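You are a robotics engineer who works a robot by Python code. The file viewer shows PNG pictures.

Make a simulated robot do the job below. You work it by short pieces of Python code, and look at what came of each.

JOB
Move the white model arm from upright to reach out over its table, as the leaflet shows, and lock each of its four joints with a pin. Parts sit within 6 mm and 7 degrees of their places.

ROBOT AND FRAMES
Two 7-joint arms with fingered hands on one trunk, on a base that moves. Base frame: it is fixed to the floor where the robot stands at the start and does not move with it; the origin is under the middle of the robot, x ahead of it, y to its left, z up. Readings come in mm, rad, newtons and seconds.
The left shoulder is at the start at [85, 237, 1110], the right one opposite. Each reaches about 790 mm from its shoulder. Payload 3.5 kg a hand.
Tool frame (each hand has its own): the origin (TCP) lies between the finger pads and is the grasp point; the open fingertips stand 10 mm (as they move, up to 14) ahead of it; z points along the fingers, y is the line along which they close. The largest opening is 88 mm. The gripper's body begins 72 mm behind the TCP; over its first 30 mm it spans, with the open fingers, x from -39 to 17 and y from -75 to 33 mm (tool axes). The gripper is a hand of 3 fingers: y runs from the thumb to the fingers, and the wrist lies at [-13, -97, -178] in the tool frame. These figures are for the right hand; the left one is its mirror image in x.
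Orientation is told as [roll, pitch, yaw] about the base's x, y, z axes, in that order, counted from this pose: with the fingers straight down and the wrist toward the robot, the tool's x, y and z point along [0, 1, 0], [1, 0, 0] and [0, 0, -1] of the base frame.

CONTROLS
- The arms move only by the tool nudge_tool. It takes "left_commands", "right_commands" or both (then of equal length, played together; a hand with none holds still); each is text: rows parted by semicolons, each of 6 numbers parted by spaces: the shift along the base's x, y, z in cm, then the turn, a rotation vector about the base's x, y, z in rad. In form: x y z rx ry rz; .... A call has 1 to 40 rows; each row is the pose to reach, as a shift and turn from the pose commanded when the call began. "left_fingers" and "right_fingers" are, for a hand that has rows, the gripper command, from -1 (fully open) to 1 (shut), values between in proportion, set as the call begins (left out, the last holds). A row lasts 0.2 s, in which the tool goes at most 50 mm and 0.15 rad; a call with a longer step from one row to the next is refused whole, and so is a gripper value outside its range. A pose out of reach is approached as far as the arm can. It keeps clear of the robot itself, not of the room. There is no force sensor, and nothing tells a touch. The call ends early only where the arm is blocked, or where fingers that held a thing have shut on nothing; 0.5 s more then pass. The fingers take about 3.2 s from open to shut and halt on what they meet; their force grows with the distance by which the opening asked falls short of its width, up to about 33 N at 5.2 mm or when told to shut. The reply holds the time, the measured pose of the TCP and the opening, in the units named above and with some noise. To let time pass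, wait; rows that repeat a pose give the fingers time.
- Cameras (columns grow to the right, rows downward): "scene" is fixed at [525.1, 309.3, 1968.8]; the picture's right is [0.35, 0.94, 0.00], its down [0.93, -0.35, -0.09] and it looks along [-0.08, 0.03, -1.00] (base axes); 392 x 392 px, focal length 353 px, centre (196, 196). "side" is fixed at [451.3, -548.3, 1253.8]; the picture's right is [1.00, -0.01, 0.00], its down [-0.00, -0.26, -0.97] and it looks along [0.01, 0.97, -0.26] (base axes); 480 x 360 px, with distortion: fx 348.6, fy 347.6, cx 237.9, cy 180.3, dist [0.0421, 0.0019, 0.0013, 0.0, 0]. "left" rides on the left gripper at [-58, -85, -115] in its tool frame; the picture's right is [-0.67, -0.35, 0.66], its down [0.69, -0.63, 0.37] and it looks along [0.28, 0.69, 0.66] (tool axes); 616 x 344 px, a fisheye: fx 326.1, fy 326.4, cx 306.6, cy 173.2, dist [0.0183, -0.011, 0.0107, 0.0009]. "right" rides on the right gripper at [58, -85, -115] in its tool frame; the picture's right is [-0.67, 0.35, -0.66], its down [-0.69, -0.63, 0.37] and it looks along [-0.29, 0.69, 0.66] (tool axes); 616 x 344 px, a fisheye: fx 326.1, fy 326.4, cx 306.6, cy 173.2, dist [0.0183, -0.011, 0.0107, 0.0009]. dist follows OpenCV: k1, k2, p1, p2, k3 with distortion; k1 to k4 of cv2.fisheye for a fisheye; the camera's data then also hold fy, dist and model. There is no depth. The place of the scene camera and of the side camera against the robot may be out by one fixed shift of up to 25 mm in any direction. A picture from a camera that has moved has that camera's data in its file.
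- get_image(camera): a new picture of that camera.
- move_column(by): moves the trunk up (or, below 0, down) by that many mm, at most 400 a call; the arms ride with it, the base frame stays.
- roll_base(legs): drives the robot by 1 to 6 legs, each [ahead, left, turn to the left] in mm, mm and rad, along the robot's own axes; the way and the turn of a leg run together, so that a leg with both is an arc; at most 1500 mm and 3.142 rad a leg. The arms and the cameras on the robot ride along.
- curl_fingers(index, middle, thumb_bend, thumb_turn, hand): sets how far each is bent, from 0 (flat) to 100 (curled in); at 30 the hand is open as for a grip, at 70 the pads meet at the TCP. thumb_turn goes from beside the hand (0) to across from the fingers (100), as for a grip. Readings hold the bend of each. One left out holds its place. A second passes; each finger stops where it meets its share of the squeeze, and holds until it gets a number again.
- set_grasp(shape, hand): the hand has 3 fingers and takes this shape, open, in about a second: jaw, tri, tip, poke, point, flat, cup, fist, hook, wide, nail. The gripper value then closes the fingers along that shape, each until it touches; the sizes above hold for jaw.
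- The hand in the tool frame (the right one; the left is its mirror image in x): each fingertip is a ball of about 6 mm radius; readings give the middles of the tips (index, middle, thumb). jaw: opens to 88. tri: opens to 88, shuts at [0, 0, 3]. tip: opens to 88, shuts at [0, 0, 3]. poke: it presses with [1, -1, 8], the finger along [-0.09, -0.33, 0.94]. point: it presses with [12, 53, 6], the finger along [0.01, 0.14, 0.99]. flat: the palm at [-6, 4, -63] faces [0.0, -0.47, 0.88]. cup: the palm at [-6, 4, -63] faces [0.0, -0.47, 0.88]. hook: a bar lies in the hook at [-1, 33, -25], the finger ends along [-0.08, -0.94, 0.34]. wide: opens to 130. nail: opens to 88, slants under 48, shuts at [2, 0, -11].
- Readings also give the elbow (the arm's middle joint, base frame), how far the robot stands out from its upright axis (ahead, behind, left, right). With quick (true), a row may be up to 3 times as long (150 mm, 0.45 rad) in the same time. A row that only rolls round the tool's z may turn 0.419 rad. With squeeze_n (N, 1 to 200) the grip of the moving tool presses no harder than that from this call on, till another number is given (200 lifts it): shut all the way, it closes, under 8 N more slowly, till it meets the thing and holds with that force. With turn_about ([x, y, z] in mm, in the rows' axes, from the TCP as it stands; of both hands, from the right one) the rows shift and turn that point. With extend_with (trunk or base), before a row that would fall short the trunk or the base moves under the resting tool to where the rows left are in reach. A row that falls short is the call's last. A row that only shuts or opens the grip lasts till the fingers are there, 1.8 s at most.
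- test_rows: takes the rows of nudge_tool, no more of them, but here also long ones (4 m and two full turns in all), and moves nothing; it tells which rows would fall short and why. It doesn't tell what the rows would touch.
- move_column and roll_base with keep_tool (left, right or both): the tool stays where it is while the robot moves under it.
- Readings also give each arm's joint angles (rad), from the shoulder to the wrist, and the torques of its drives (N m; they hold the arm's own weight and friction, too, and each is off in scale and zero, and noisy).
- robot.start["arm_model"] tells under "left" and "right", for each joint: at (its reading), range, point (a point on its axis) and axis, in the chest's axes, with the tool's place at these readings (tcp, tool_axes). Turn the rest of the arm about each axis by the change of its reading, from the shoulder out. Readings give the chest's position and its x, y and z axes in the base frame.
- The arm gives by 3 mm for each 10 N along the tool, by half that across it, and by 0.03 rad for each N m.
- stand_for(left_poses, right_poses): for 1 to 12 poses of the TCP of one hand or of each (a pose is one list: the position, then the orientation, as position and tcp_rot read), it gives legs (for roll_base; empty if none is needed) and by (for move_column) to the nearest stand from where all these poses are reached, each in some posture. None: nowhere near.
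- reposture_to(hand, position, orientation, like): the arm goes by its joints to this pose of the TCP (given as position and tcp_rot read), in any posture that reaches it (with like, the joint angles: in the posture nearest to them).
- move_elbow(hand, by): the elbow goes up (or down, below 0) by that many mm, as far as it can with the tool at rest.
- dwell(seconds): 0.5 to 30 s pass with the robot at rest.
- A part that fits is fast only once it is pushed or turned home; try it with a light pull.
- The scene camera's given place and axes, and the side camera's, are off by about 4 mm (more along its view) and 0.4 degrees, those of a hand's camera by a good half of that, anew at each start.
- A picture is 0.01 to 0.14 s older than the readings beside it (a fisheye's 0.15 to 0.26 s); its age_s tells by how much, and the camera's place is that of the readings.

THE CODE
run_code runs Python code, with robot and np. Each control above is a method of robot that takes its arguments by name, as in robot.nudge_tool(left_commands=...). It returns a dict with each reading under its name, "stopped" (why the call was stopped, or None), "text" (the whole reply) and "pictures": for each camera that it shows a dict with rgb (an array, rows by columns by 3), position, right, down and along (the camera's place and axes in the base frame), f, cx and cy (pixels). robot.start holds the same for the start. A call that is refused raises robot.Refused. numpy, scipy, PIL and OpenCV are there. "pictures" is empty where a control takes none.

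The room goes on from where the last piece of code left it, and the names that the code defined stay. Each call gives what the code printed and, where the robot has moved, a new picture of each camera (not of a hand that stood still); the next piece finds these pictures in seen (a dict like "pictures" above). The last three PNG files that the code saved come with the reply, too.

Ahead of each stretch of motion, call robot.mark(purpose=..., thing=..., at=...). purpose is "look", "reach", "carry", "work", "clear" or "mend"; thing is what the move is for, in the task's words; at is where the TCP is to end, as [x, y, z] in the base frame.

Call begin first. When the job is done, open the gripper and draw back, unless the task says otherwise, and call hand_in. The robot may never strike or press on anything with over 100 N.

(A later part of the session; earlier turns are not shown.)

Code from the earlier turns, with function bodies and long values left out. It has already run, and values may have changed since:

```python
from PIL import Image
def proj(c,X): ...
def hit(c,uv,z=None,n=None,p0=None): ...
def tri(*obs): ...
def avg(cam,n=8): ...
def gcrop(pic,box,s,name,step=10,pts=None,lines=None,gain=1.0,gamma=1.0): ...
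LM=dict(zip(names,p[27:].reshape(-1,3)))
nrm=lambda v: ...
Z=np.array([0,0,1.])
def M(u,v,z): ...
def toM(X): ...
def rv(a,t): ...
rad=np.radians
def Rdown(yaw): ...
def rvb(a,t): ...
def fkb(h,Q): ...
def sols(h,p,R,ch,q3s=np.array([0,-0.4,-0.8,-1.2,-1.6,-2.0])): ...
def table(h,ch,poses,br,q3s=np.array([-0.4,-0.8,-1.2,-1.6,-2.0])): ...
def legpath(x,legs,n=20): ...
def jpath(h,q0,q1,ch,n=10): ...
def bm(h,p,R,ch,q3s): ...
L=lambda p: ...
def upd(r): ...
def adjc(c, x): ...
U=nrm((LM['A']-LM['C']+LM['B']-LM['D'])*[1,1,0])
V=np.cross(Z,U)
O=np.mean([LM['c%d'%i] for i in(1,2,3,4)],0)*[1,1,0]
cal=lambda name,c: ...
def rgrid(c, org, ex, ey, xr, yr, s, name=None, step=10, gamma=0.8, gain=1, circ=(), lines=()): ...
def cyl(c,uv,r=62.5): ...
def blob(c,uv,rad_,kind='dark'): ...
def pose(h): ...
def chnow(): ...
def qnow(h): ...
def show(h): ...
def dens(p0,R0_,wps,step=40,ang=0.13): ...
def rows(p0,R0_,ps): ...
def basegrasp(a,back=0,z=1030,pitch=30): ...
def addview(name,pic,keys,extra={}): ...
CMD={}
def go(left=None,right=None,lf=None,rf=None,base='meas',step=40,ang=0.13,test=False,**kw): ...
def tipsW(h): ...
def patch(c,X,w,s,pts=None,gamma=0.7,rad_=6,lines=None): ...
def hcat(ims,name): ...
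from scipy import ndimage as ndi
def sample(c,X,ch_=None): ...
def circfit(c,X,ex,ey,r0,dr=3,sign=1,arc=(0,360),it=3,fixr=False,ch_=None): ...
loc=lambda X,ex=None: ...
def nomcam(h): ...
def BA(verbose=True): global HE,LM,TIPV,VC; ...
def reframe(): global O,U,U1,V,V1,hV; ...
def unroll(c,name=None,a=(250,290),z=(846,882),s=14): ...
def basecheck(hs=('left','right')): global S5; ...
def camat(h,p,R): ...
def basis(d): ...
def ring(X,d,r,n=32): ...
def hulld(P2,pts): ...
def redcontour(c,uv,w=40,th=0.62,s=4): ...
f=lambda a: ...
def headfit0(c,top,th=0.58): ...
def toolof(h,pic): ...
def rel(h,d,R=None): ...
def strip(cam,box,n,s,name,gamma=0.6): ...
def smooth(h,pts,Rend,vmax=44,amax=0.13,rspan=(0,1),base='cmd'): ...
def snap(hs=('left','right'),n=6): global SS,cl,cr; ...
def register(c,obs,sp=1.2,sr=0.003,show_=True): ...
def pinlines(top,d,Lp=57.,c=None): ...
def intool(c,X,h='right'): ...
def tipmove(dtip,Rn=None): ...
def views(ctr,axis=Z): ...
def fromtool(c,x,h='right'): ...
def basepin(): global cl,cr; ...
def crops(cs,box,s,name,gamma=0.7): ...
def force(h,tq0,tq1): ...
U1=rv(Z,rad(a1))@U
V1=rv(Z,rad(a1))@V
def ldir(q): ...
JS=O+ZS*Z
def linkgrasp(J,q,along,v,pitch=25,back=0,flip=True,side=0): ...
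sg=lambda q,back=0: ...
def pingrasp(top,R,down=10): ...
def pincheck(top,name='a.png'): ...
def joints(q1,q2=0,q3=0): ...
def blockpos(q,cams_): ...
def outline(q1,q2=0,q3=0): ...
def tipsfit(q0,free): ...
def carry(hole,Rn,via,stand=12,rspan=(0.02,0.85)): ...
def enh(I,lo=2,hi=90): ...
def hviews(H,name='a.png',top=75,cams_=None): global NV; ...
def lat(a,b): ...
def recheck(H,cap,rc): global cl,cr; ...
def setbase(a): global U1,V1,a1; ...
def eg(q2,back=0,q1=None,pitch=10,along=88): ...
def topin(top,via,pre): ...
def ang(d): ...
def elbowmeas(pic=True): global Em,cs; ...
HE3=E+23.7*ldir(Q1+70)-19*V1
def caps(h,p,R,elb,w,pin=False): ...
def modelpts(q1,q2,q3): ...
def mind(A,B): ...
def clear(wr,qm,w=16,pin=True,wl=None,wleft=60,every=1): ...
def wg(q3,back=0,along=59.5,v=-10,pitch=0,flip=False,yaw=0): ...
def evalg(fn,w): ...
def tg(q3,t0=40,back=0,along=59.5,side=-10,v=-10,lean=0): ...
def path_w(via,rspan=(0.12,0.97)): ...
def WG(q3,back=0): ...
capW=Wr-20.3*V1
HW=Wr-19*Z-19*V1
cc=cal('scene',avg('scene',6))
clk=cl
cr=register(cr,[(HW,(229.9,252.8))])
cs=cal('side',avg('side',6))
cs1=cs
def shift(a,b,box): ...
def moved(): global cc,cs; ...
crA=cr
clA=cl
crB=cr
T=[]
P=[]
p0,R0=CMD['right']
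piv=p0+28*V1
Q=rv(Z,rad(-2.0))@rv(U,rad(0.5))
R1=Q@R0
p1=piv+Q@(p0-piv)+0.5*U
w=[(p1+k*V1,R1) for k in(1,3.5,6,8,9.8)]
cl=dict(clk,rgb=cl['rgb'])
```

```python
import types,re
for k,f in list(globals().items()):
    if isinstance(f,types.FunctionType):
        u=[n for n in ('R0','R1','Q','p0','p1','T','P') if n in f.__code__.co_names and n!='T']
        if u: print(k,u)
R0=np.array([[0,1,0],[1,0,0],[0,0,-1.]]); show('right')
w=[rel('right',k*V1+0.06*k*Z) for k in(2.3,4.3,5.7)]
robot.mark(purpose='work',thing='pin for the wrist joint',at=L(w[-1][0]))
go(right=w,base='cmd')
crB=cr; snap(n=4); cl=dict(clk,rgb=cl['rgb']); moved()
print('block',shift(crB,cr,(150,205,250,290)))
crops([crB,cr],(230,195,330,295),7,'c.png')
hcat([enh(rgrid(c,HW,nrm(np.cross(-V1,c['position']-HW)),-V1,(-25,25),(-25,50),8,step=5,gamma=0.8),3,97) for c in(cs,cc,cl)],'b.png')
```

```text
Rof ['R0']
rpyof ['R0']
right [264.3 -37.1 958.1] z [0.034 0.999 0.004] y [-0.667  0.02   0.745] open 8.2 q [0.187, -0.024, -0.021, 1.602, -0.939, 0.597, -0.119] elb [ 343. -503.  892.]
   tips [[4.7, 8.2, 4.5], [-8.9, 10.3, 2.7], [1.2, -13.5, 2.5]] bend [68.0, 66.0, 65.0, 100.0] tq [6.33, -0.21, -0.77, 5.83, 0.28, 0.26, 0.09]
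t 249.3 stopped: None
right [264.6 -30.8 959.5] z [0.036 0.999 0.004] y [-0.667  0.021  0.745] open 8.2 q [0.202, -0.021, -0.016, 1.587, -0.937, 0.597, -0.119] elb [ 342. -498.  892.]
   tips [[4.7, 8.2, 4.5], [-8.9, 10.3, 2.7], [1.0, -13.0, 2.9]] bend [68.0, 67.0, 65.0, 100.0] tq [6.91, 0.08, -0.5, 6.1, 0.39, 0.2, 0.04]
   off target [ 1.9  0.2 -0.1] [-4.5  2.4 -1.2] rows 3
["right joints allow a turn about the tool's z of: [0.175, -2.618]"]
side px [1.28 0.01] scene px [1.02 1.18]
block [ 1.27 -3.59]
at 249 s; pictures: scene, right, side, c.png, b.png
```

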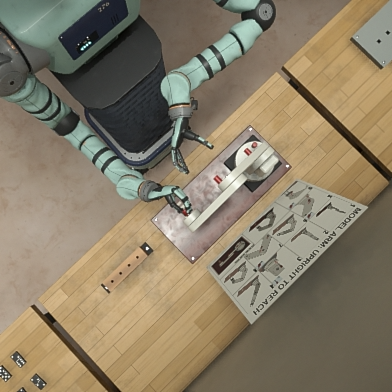

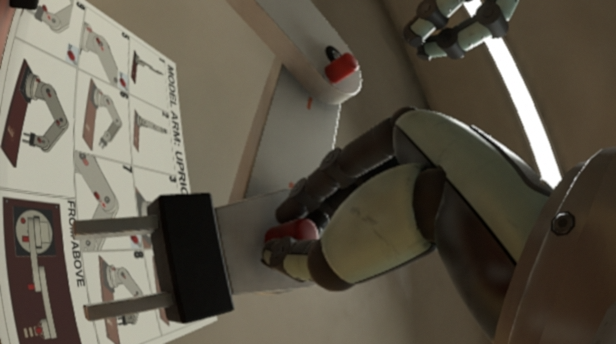

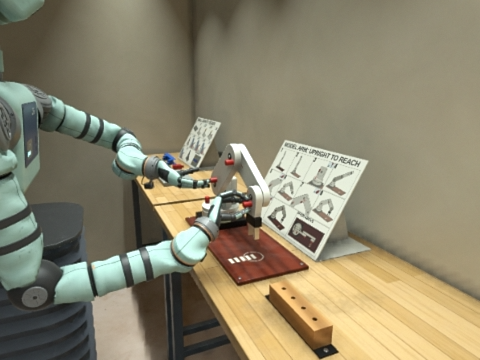

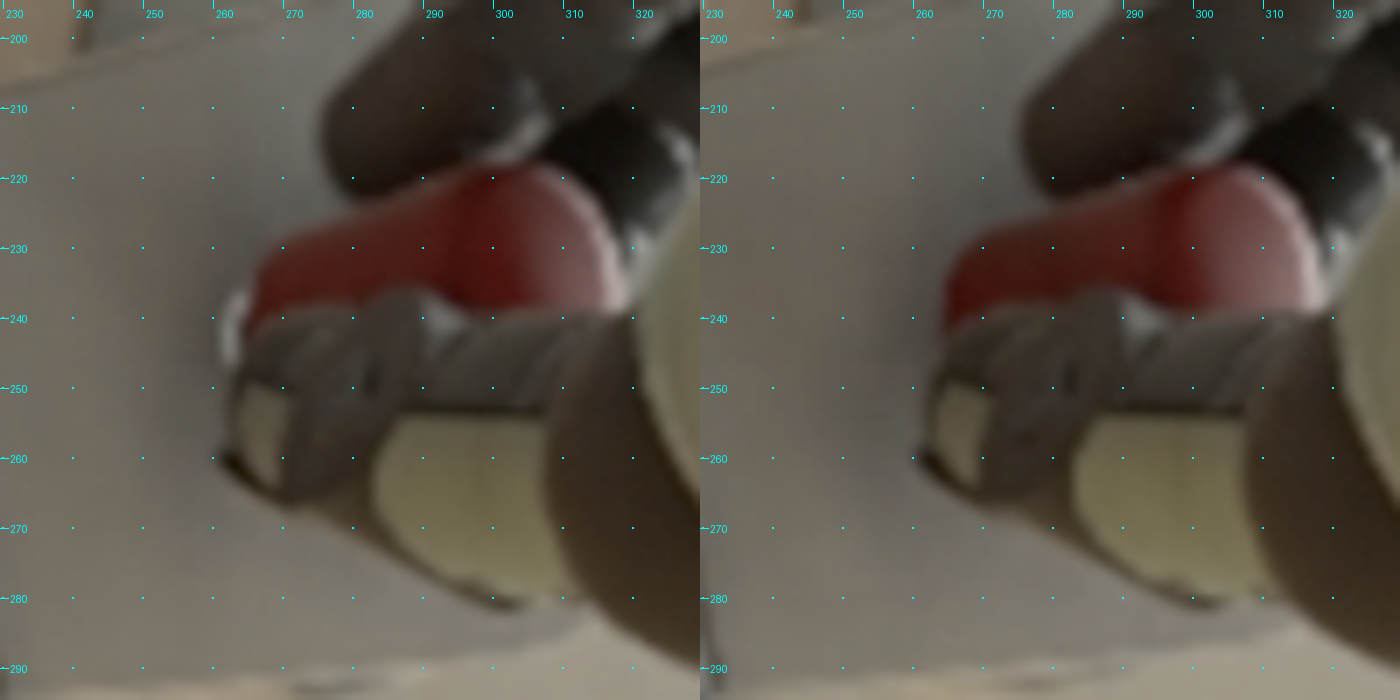

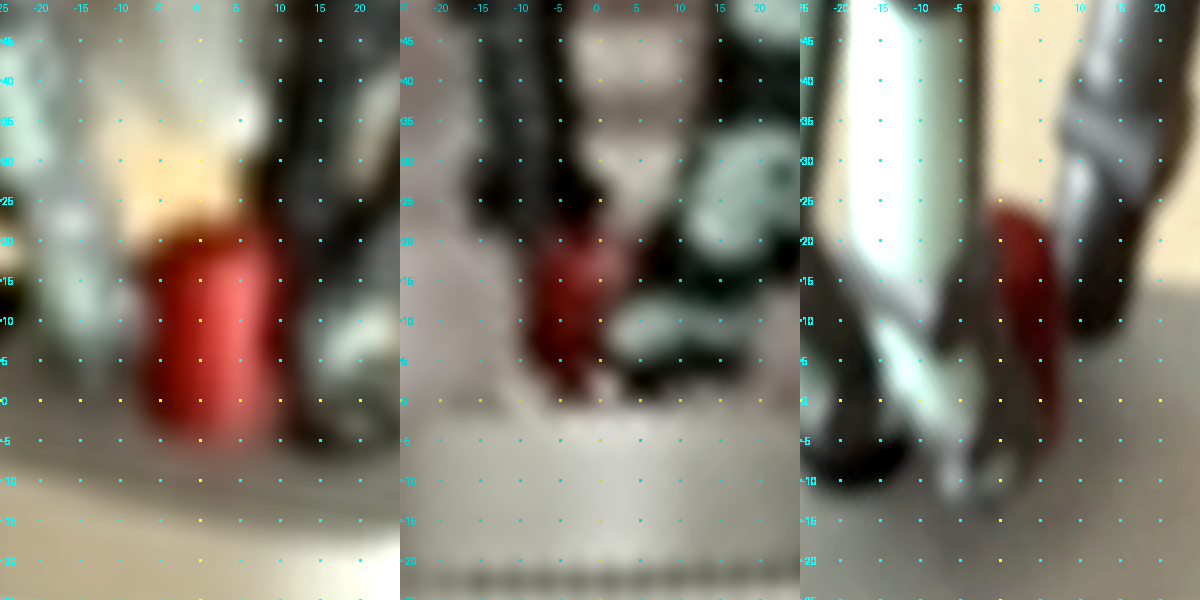

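```python
w=[rel('right',-k*V) for k in(0,2,7,15,27,38)]
robot.mark(purpose='clear',thing='pin for the wrist joint',at=L(w[-1][0]))
go(right=w,rf=0.4,base='cmd')
snap(n=6); cl=dict(clk,rgb=cl['rgb']); moved()
Xw,r,res=circfit(cl,capW+4*V,U1,Z,8,dr=3); print(toM(Xw),r,res)
cl=register(cl,[(capW,proj(cl,Xw)[0])])
hcat([enh(rgrid(c,HW,nrm(np.cross(-V1,c['position']-HW)),-V1,(-25,25),(-25,50),8,step=5,gamma=0.8),1,99) for c in(cs,cc,cl)],'b.png')
hcat([enh(rgrid(c,HE3,nrm(np.cross(-V1,c['position']-HE3)),-V1,(-25,25),(-25,50),8,step=5,gamma=0.8),1,99) for c in(cs,cc)],'c.png')
gcrop(cr,(140,40,380,330),4,'a.png',step=20,gamma=0.7)
```

```text
t 252.0 stopped: None
right [263.6 -69.9 960.3] z [0.036 0.999 0.004] y [-0.667  0.021  0.745] open 24.6 q [0.077, -0.016, -0.063, 1.721, -0.942, 0.576, -0.099] elb [ 346. -539.  887.]
   tips [[5.1, 18.5, 3.8], [-10.0, 18.9, 3.5], [-0.2, -20.1, 2.5]] bend [58.0, 58.0, 59.0, 100.0] tq [5.7, -1.2, -0.64, 5.43, 0.34, 0.35, 0.01]
   off target [ 0.9 -0.9  0.7] [-4.5  2.4 -1.2] rows 6
["right joints allow a turn about the tool's z of: [0.175, -4.363]"]
side px [1.33 0.02] scene px [1.18 1.09]
[267.1 -16.3 979.8] 7.875665301165399 0.2078369830711173
reg [ 1.4 -1.5  0.5] [ 1.5 -3.6 -0.4] [[-0.1, -0.0]]
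at 252 s; pictures: scene, right, side, b.png, c.png, a.png
```

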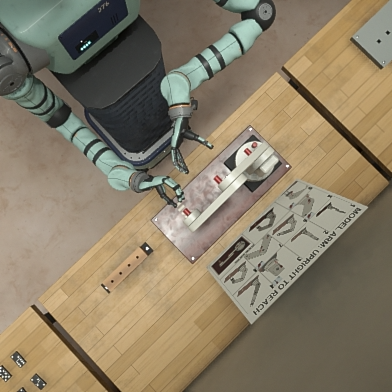

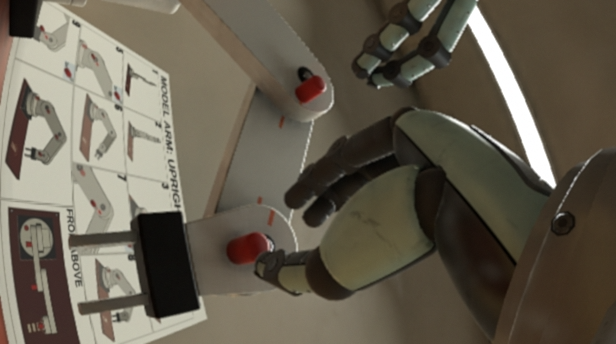

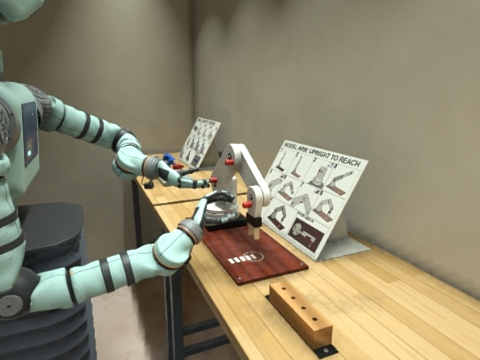

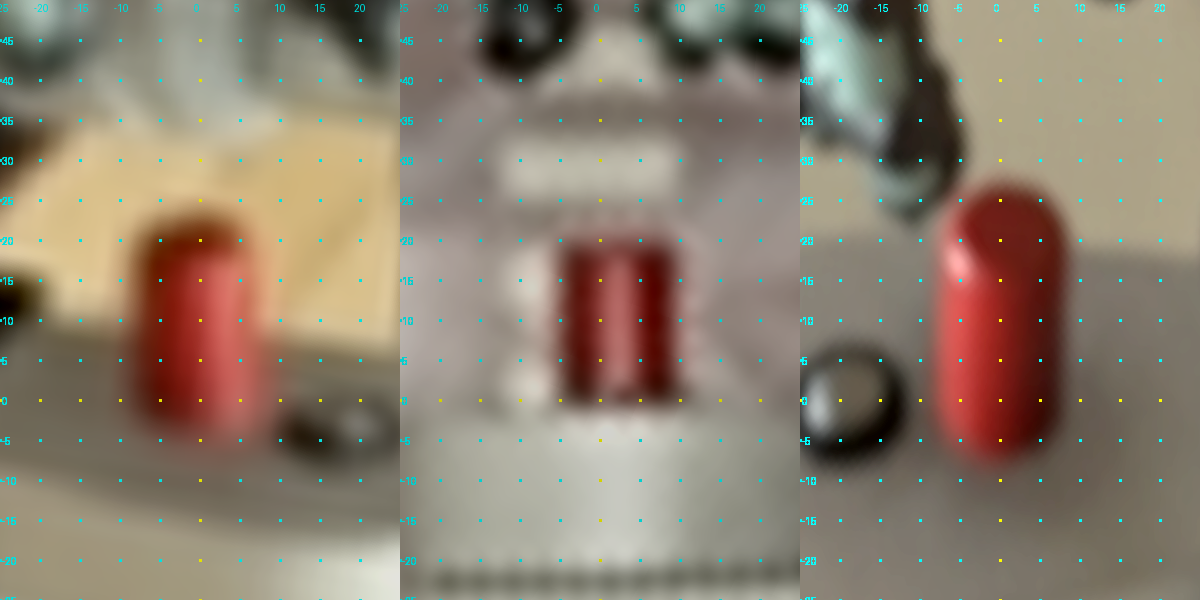

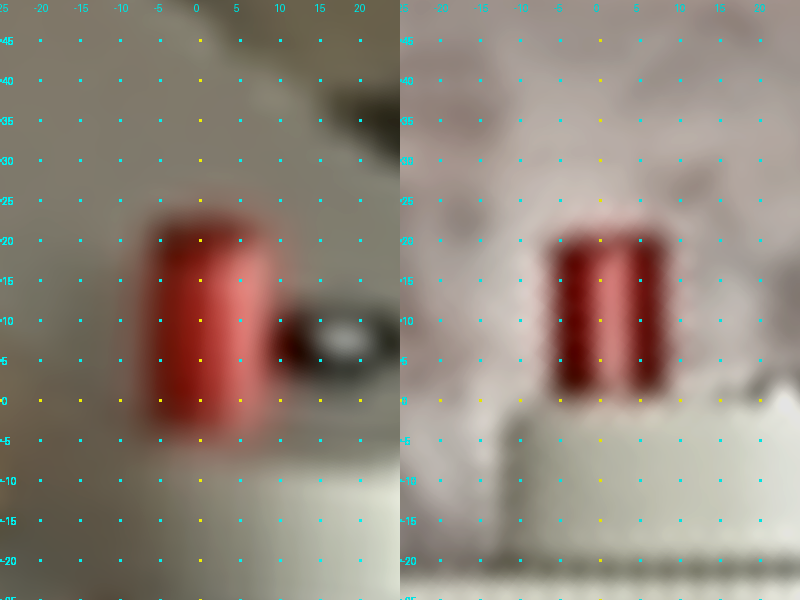

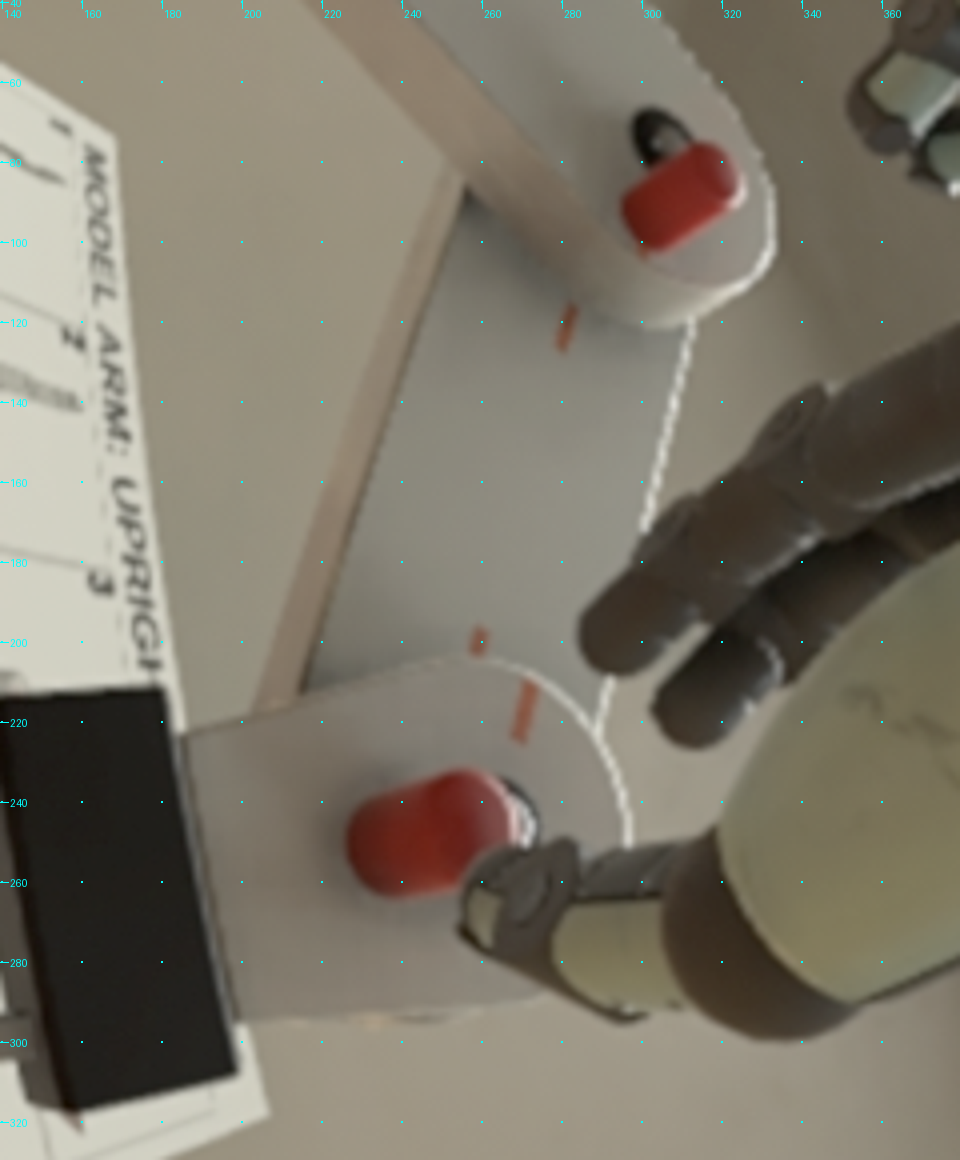

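```python
cs=cal('side',avg('side',10)); cc=cal('scene',avg('scene',10)); snap(n=6)
enh(rgrid(cc,M(0,0,1000),U,V,(-70,320),(-70,70),3,step=20,gamma=0.9,lines=[[(-70,0),(320,0)]]),0.5,99.9).save('a.png')
for nm,c in(('side',cs),('left',cl)):
    Xr,r,res=circfit(c,LM['ring'],U,V,27.4,dr=5,sign=-1,arc=(-30,210)); print(nm,'ring',toM(Xr),round(r,1),round(res,2))
def redc(c,X,rad_=14):
    uv=proj(c,X)[0]; k=int(rad_*c['f']/np.linalg.norm(X-c['position'])*1.5)+2; u0,v0=np.round(uv).astype(int)
    a=c['rgb'][max(v0-k,0):v0+k+1,max(u0-k,0):u0+k+1].astype(float); s=np.clip(((a[...,0]-a[...,1])/(a[...,0]+a[...,1]+10)-0.17)/0.1,0,1)
    lab,n=ndi.label(s>0); i=np.argmax(ndi.sum(s,lab,range(1,n+1)))+1; y,x=ndi.center_of_mass(s*(lab==i)); return np.array([x+max(u0-k,0),y+max(v0-k,0)])
E0,W0,_=joints(50,70,60)
for nm,X,cams in(('wrist',W0-19*Z-30*V,(cs,cc,cl)),('elbow',E0+23.7*ldir(120)-30*V,(cs,cc,cr)),('shoulder',JS+27*ldir(50)-30*V,(cs,cc)),('base',LM['bh1']+11*Z,(cs,cc))):
    P_,e=tri(*[(c,redc(c,X)) for c in cams]); print(nm,'head centre',toM(P_),'nominal',toM(X),e)
gcrop(cs,(190,130,290,270),8,'b.png',gamma=0.8,lines=outline(50,70,60),pts=[LM['ring']])
gcrop(cl,(280,0,616,344),3,'c.png',step=20,gamma=0.7,lines=outline(50,70,60),pts=[LM['ring']])
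```

```text
side ring [268.6 -10.8 812.8] 29.4 0.44
left ring [269.6  -7.1 812.8] 28.1 0.18
wrist head centre [265.3 -27.7 961.3] nominal [267.8 -30.  961.1] [array([-0.5, -0.3]), array([0.5, 0.5]), array([-0.6, -1.2])]
elbow head centre [ 149.1  -29.5 1050. ] nominal [ 150.   -30.  1048.1] [array([-0.6, -0. ]), array([0.3, 0.2]), array([-0.5,  1.4])]
shoulder head centre [ 19.4 -31.  965.5] nominal [ 20.7 -30.  968.7] [array([-0.3, -0. ]), array([0.1, 0.3])]
Traceback (most recent call last):
  File "code107", line 11, in <module>
    P_,e=tri(*[(c,redc(c,X)) for c in cams]); print(nm,'head centre',toM(P_),'nominal',toM(X),e)
                  ~~~~^^^^^
  File "code107", line 8, in redc
    lab,n=ndi.label(s>0); i=np.argmax(ndi.sum(s,lab,range(1,n+1)))+1; y,x=ndi.center_of_mass(s*(lab==i)); return np.array([x+max(u0-k,0),y+max(v0-k,0)])
                            ~~~~~~~~~^^^^^^^^^^^^^^^^^^^^^^^^^^^^^
ValueError: attempt to get argmax of an empty sequence
at 252 s; pictures: a.png
```

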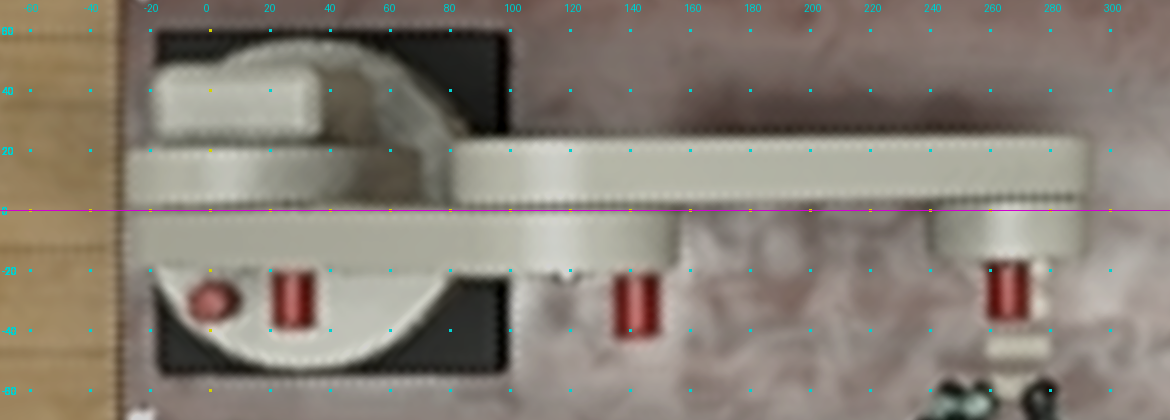

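```python
ks=(0.1,0.32,0.6,0.86,1)
w=[rel('right',k*(-100*V+35*U+15*Z)) for k in ks]; wl=[rel('left',k*(-65*V-45*U)) for k in ks]
_=go(left=wl,right=w,base='cmd',test=True)
robot.mark(purpose='clear',thing='model arm',at=L(w[-1][0]))
go(left=wl,right=w,lf=-1,rf=-1,base='cmd')
cs=cal('side',avg('side',10)); cc=cal('scene',avg('scene',10)); snap(n=6)
gcrop(cs,(185,130,295,275),8,'b.png',gamma=0.8,pts=[LM['ring']])
gcrop(cl,(250,0,616,344),3,'c.png',step=50,gamma=0.7)
st=robot.start['pictures']
hcat([Image.fromarray(st['scene']['rgb']).resize((700,700)),Image.fromarray(cc['rgb']).resize((700,700))],'a.png')
```

```text
5 rows: every row is in reach
left fingertips at the last pose, as now bent (base frame): [[310.0, 361.0, 1001.0], [312.0, 358.0, 1015.0], [274.0, 444.0, 1026.0]]
right fingertips at the last pose, as now bent (base frame): [[371.0, 237.0, 986.0], [375.0, 227.0, 996.0], [381.0, 209.0, 960.0]]
t 254.1 stopped: None
left [ 101.1 -175.3 1016. ] z [-0.001  1.    -0.006] y [ 0.978  0.    -0.21 ] open 82.0 q [0.946, 0.78, -1.386, 2.41, -0.066, -1.419, 0.141] elb [-274. -310. 1058.]
   tips [[-4.8, 49.1, 2.5], [9.0, 50.3, 3.6], [0.6, -50.4, 0.9]] bend [30.0, 30.0, 36.0, 97.0] tq [8.24, 2.49, 4.4, 3.05, -0.7, -0.15, 0.06]
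   off target [ 1.1 -2.3  0. ] [-5.7  2.6  1.3] rows 5
right [ 300.2 -169.9  974.2] z [0.036 0.999 0.004] y [-0.667  0.021  0.745] open 85.9 q [-0.237, 0.098, -0.103, 2.049, -0.881, 0.571, -0.059] elb [ 380. -639.  900.]
   tips [[5.4, 47.8, 2.5], [-9.7, 48.6, 2.6], [-0.3, -49.8, 1.0]] bend [31.0, 31.0, 30.0, 97.0] tq [1.6, 0.1, -0.42, 5.72, 0.3, 0.28, 0.07]
   off target [ 2.4 -0.9 -0.4] [-4.5  2.4 -1.2] rows 5
["left joints allow a turn about the tool's z of: [2.618, -2.618]", "right joints allow a turn about the tool's z of: [0.349, -2.967]"]
at 262 s; pictures: scene, right, left, side, b.png, c.png, a.png
```

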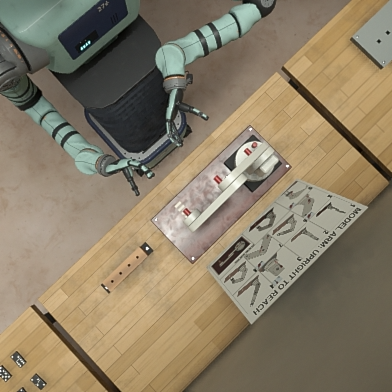

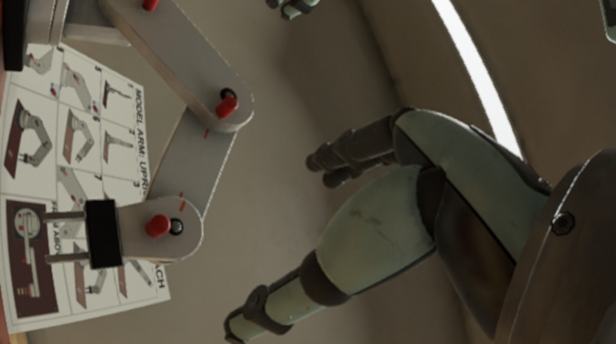

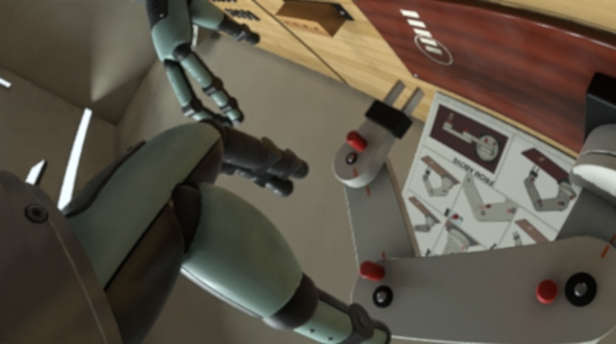

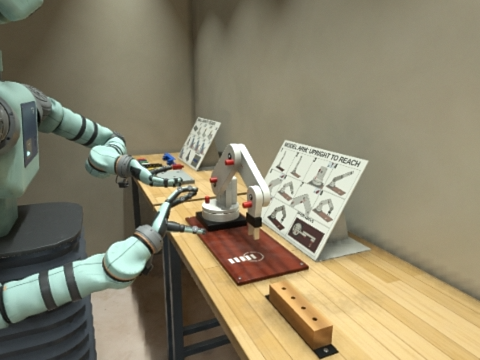

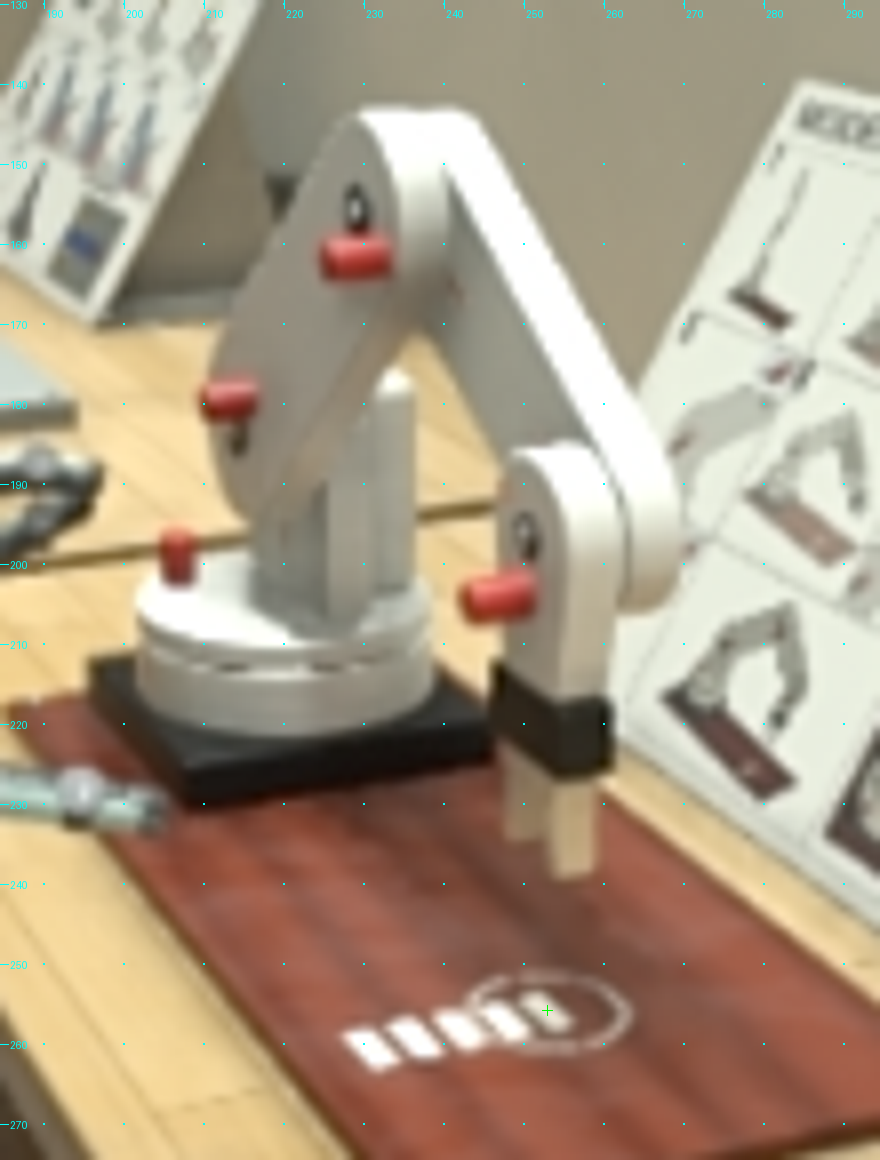

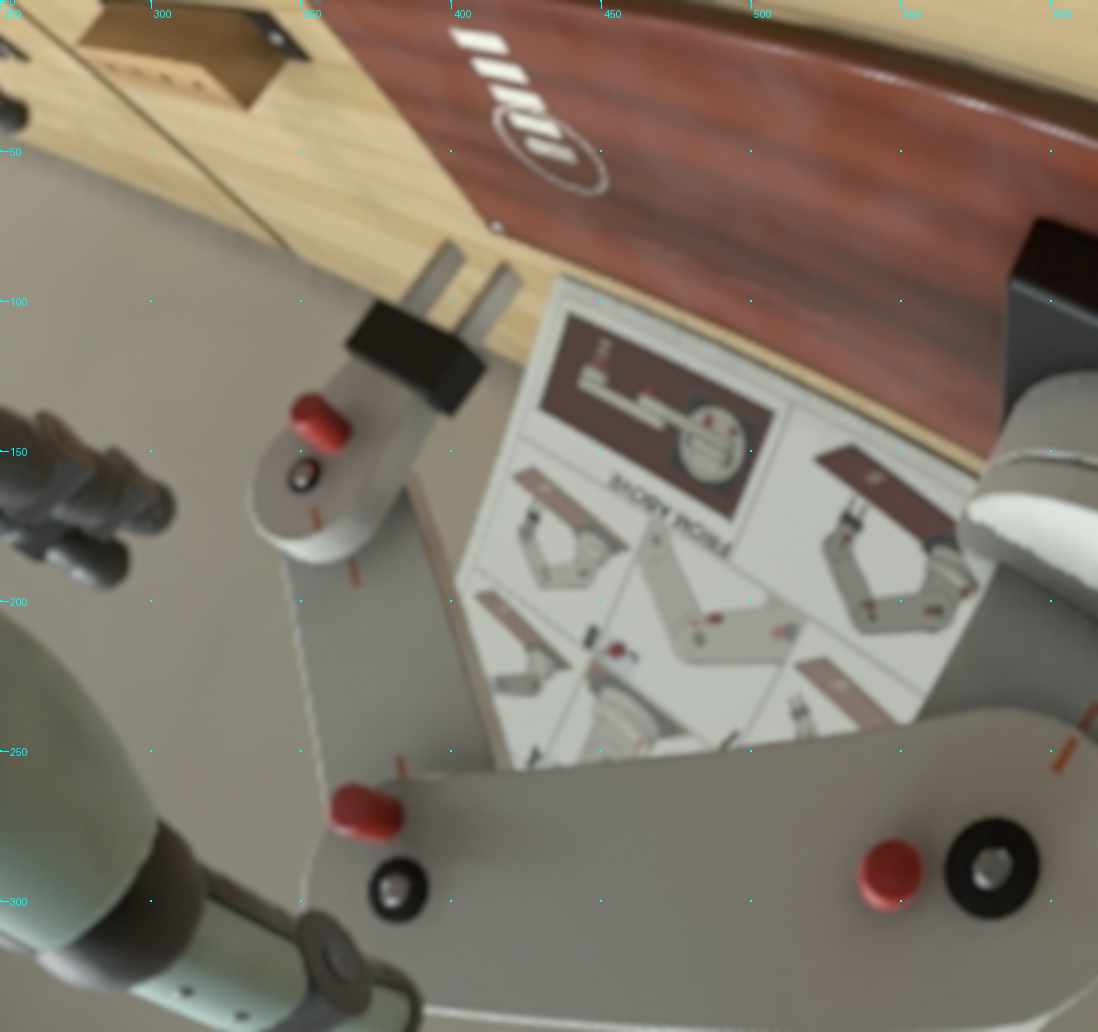

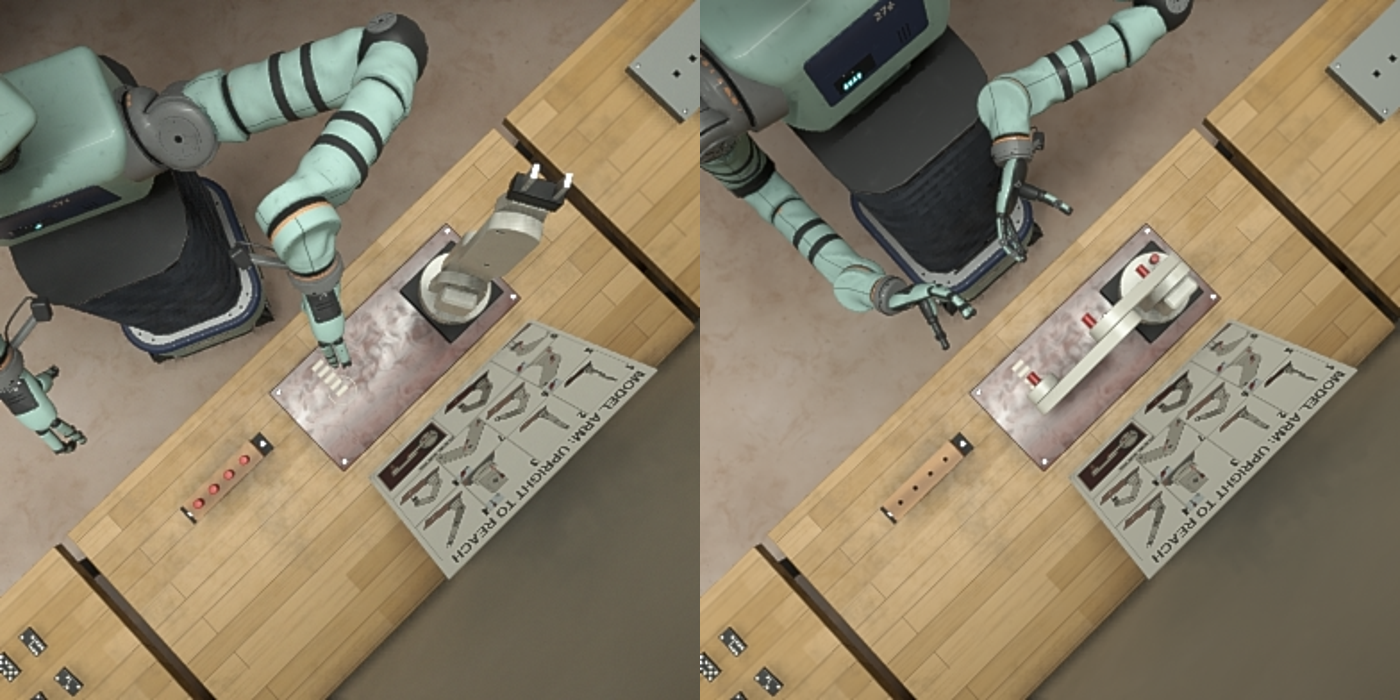

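```python
csF,ccF,clF,crF=cs,cc,cl,cr
cs=cal('side',avg('side',10)); cc=cal('scene',avg('scene',10)); snap(n=6)
print('pin4 shift px',shift(clF,cl,(342,127,372,156)),shift(crF,cr,(142,210,174,240)),'link',shift(cs1,cs,(250,175,272,240)))
X=W0-19*Z-30*V; print(toM(tri(*[(c,redc(c,X)) for c in(cs,cc)])[0]))
hcat([enh(rgrid(c,H,nrm(np.cross(-V1,c['position']-H)),-V1,(-20,20),(-25,40),8,step=5,gamma=0.8),1,99) for c,H in((cs,HW),(cc,HW),(cc,HE3),(cc,JS+26*ldir(50)-19*V))],'a.png')
H=LM['bh1']; enh(rgrid(cs,H,nrm(np.cross(Z,cs['position']-H)),Z,(-25,25),(-15,40),10,step=5,gamma=0.9),1,99).save('b.png')
```

```text
pin4 shift px [0. 0.] [0. 0.] link [1.33 0.02]
[265.9 -28.1 960.9]
at 271 s; pictures: a.png, b.png
```

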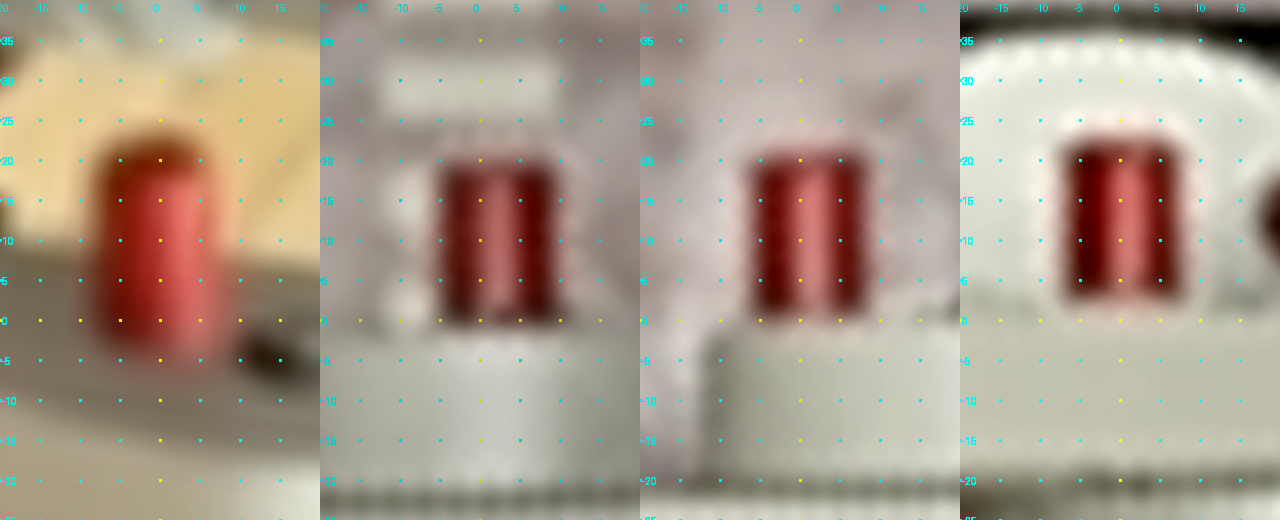

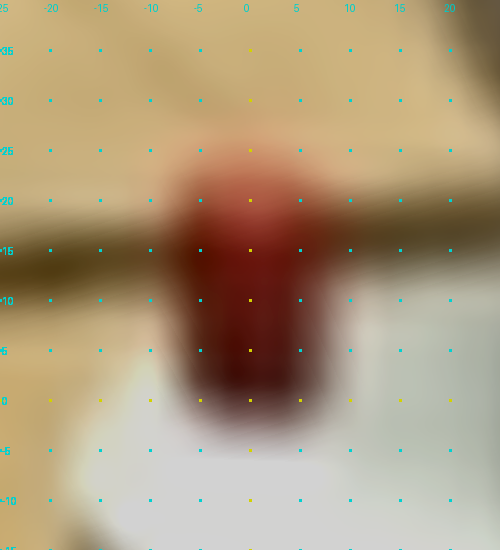

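Request:
hand_in()

```text
Handed in.
```

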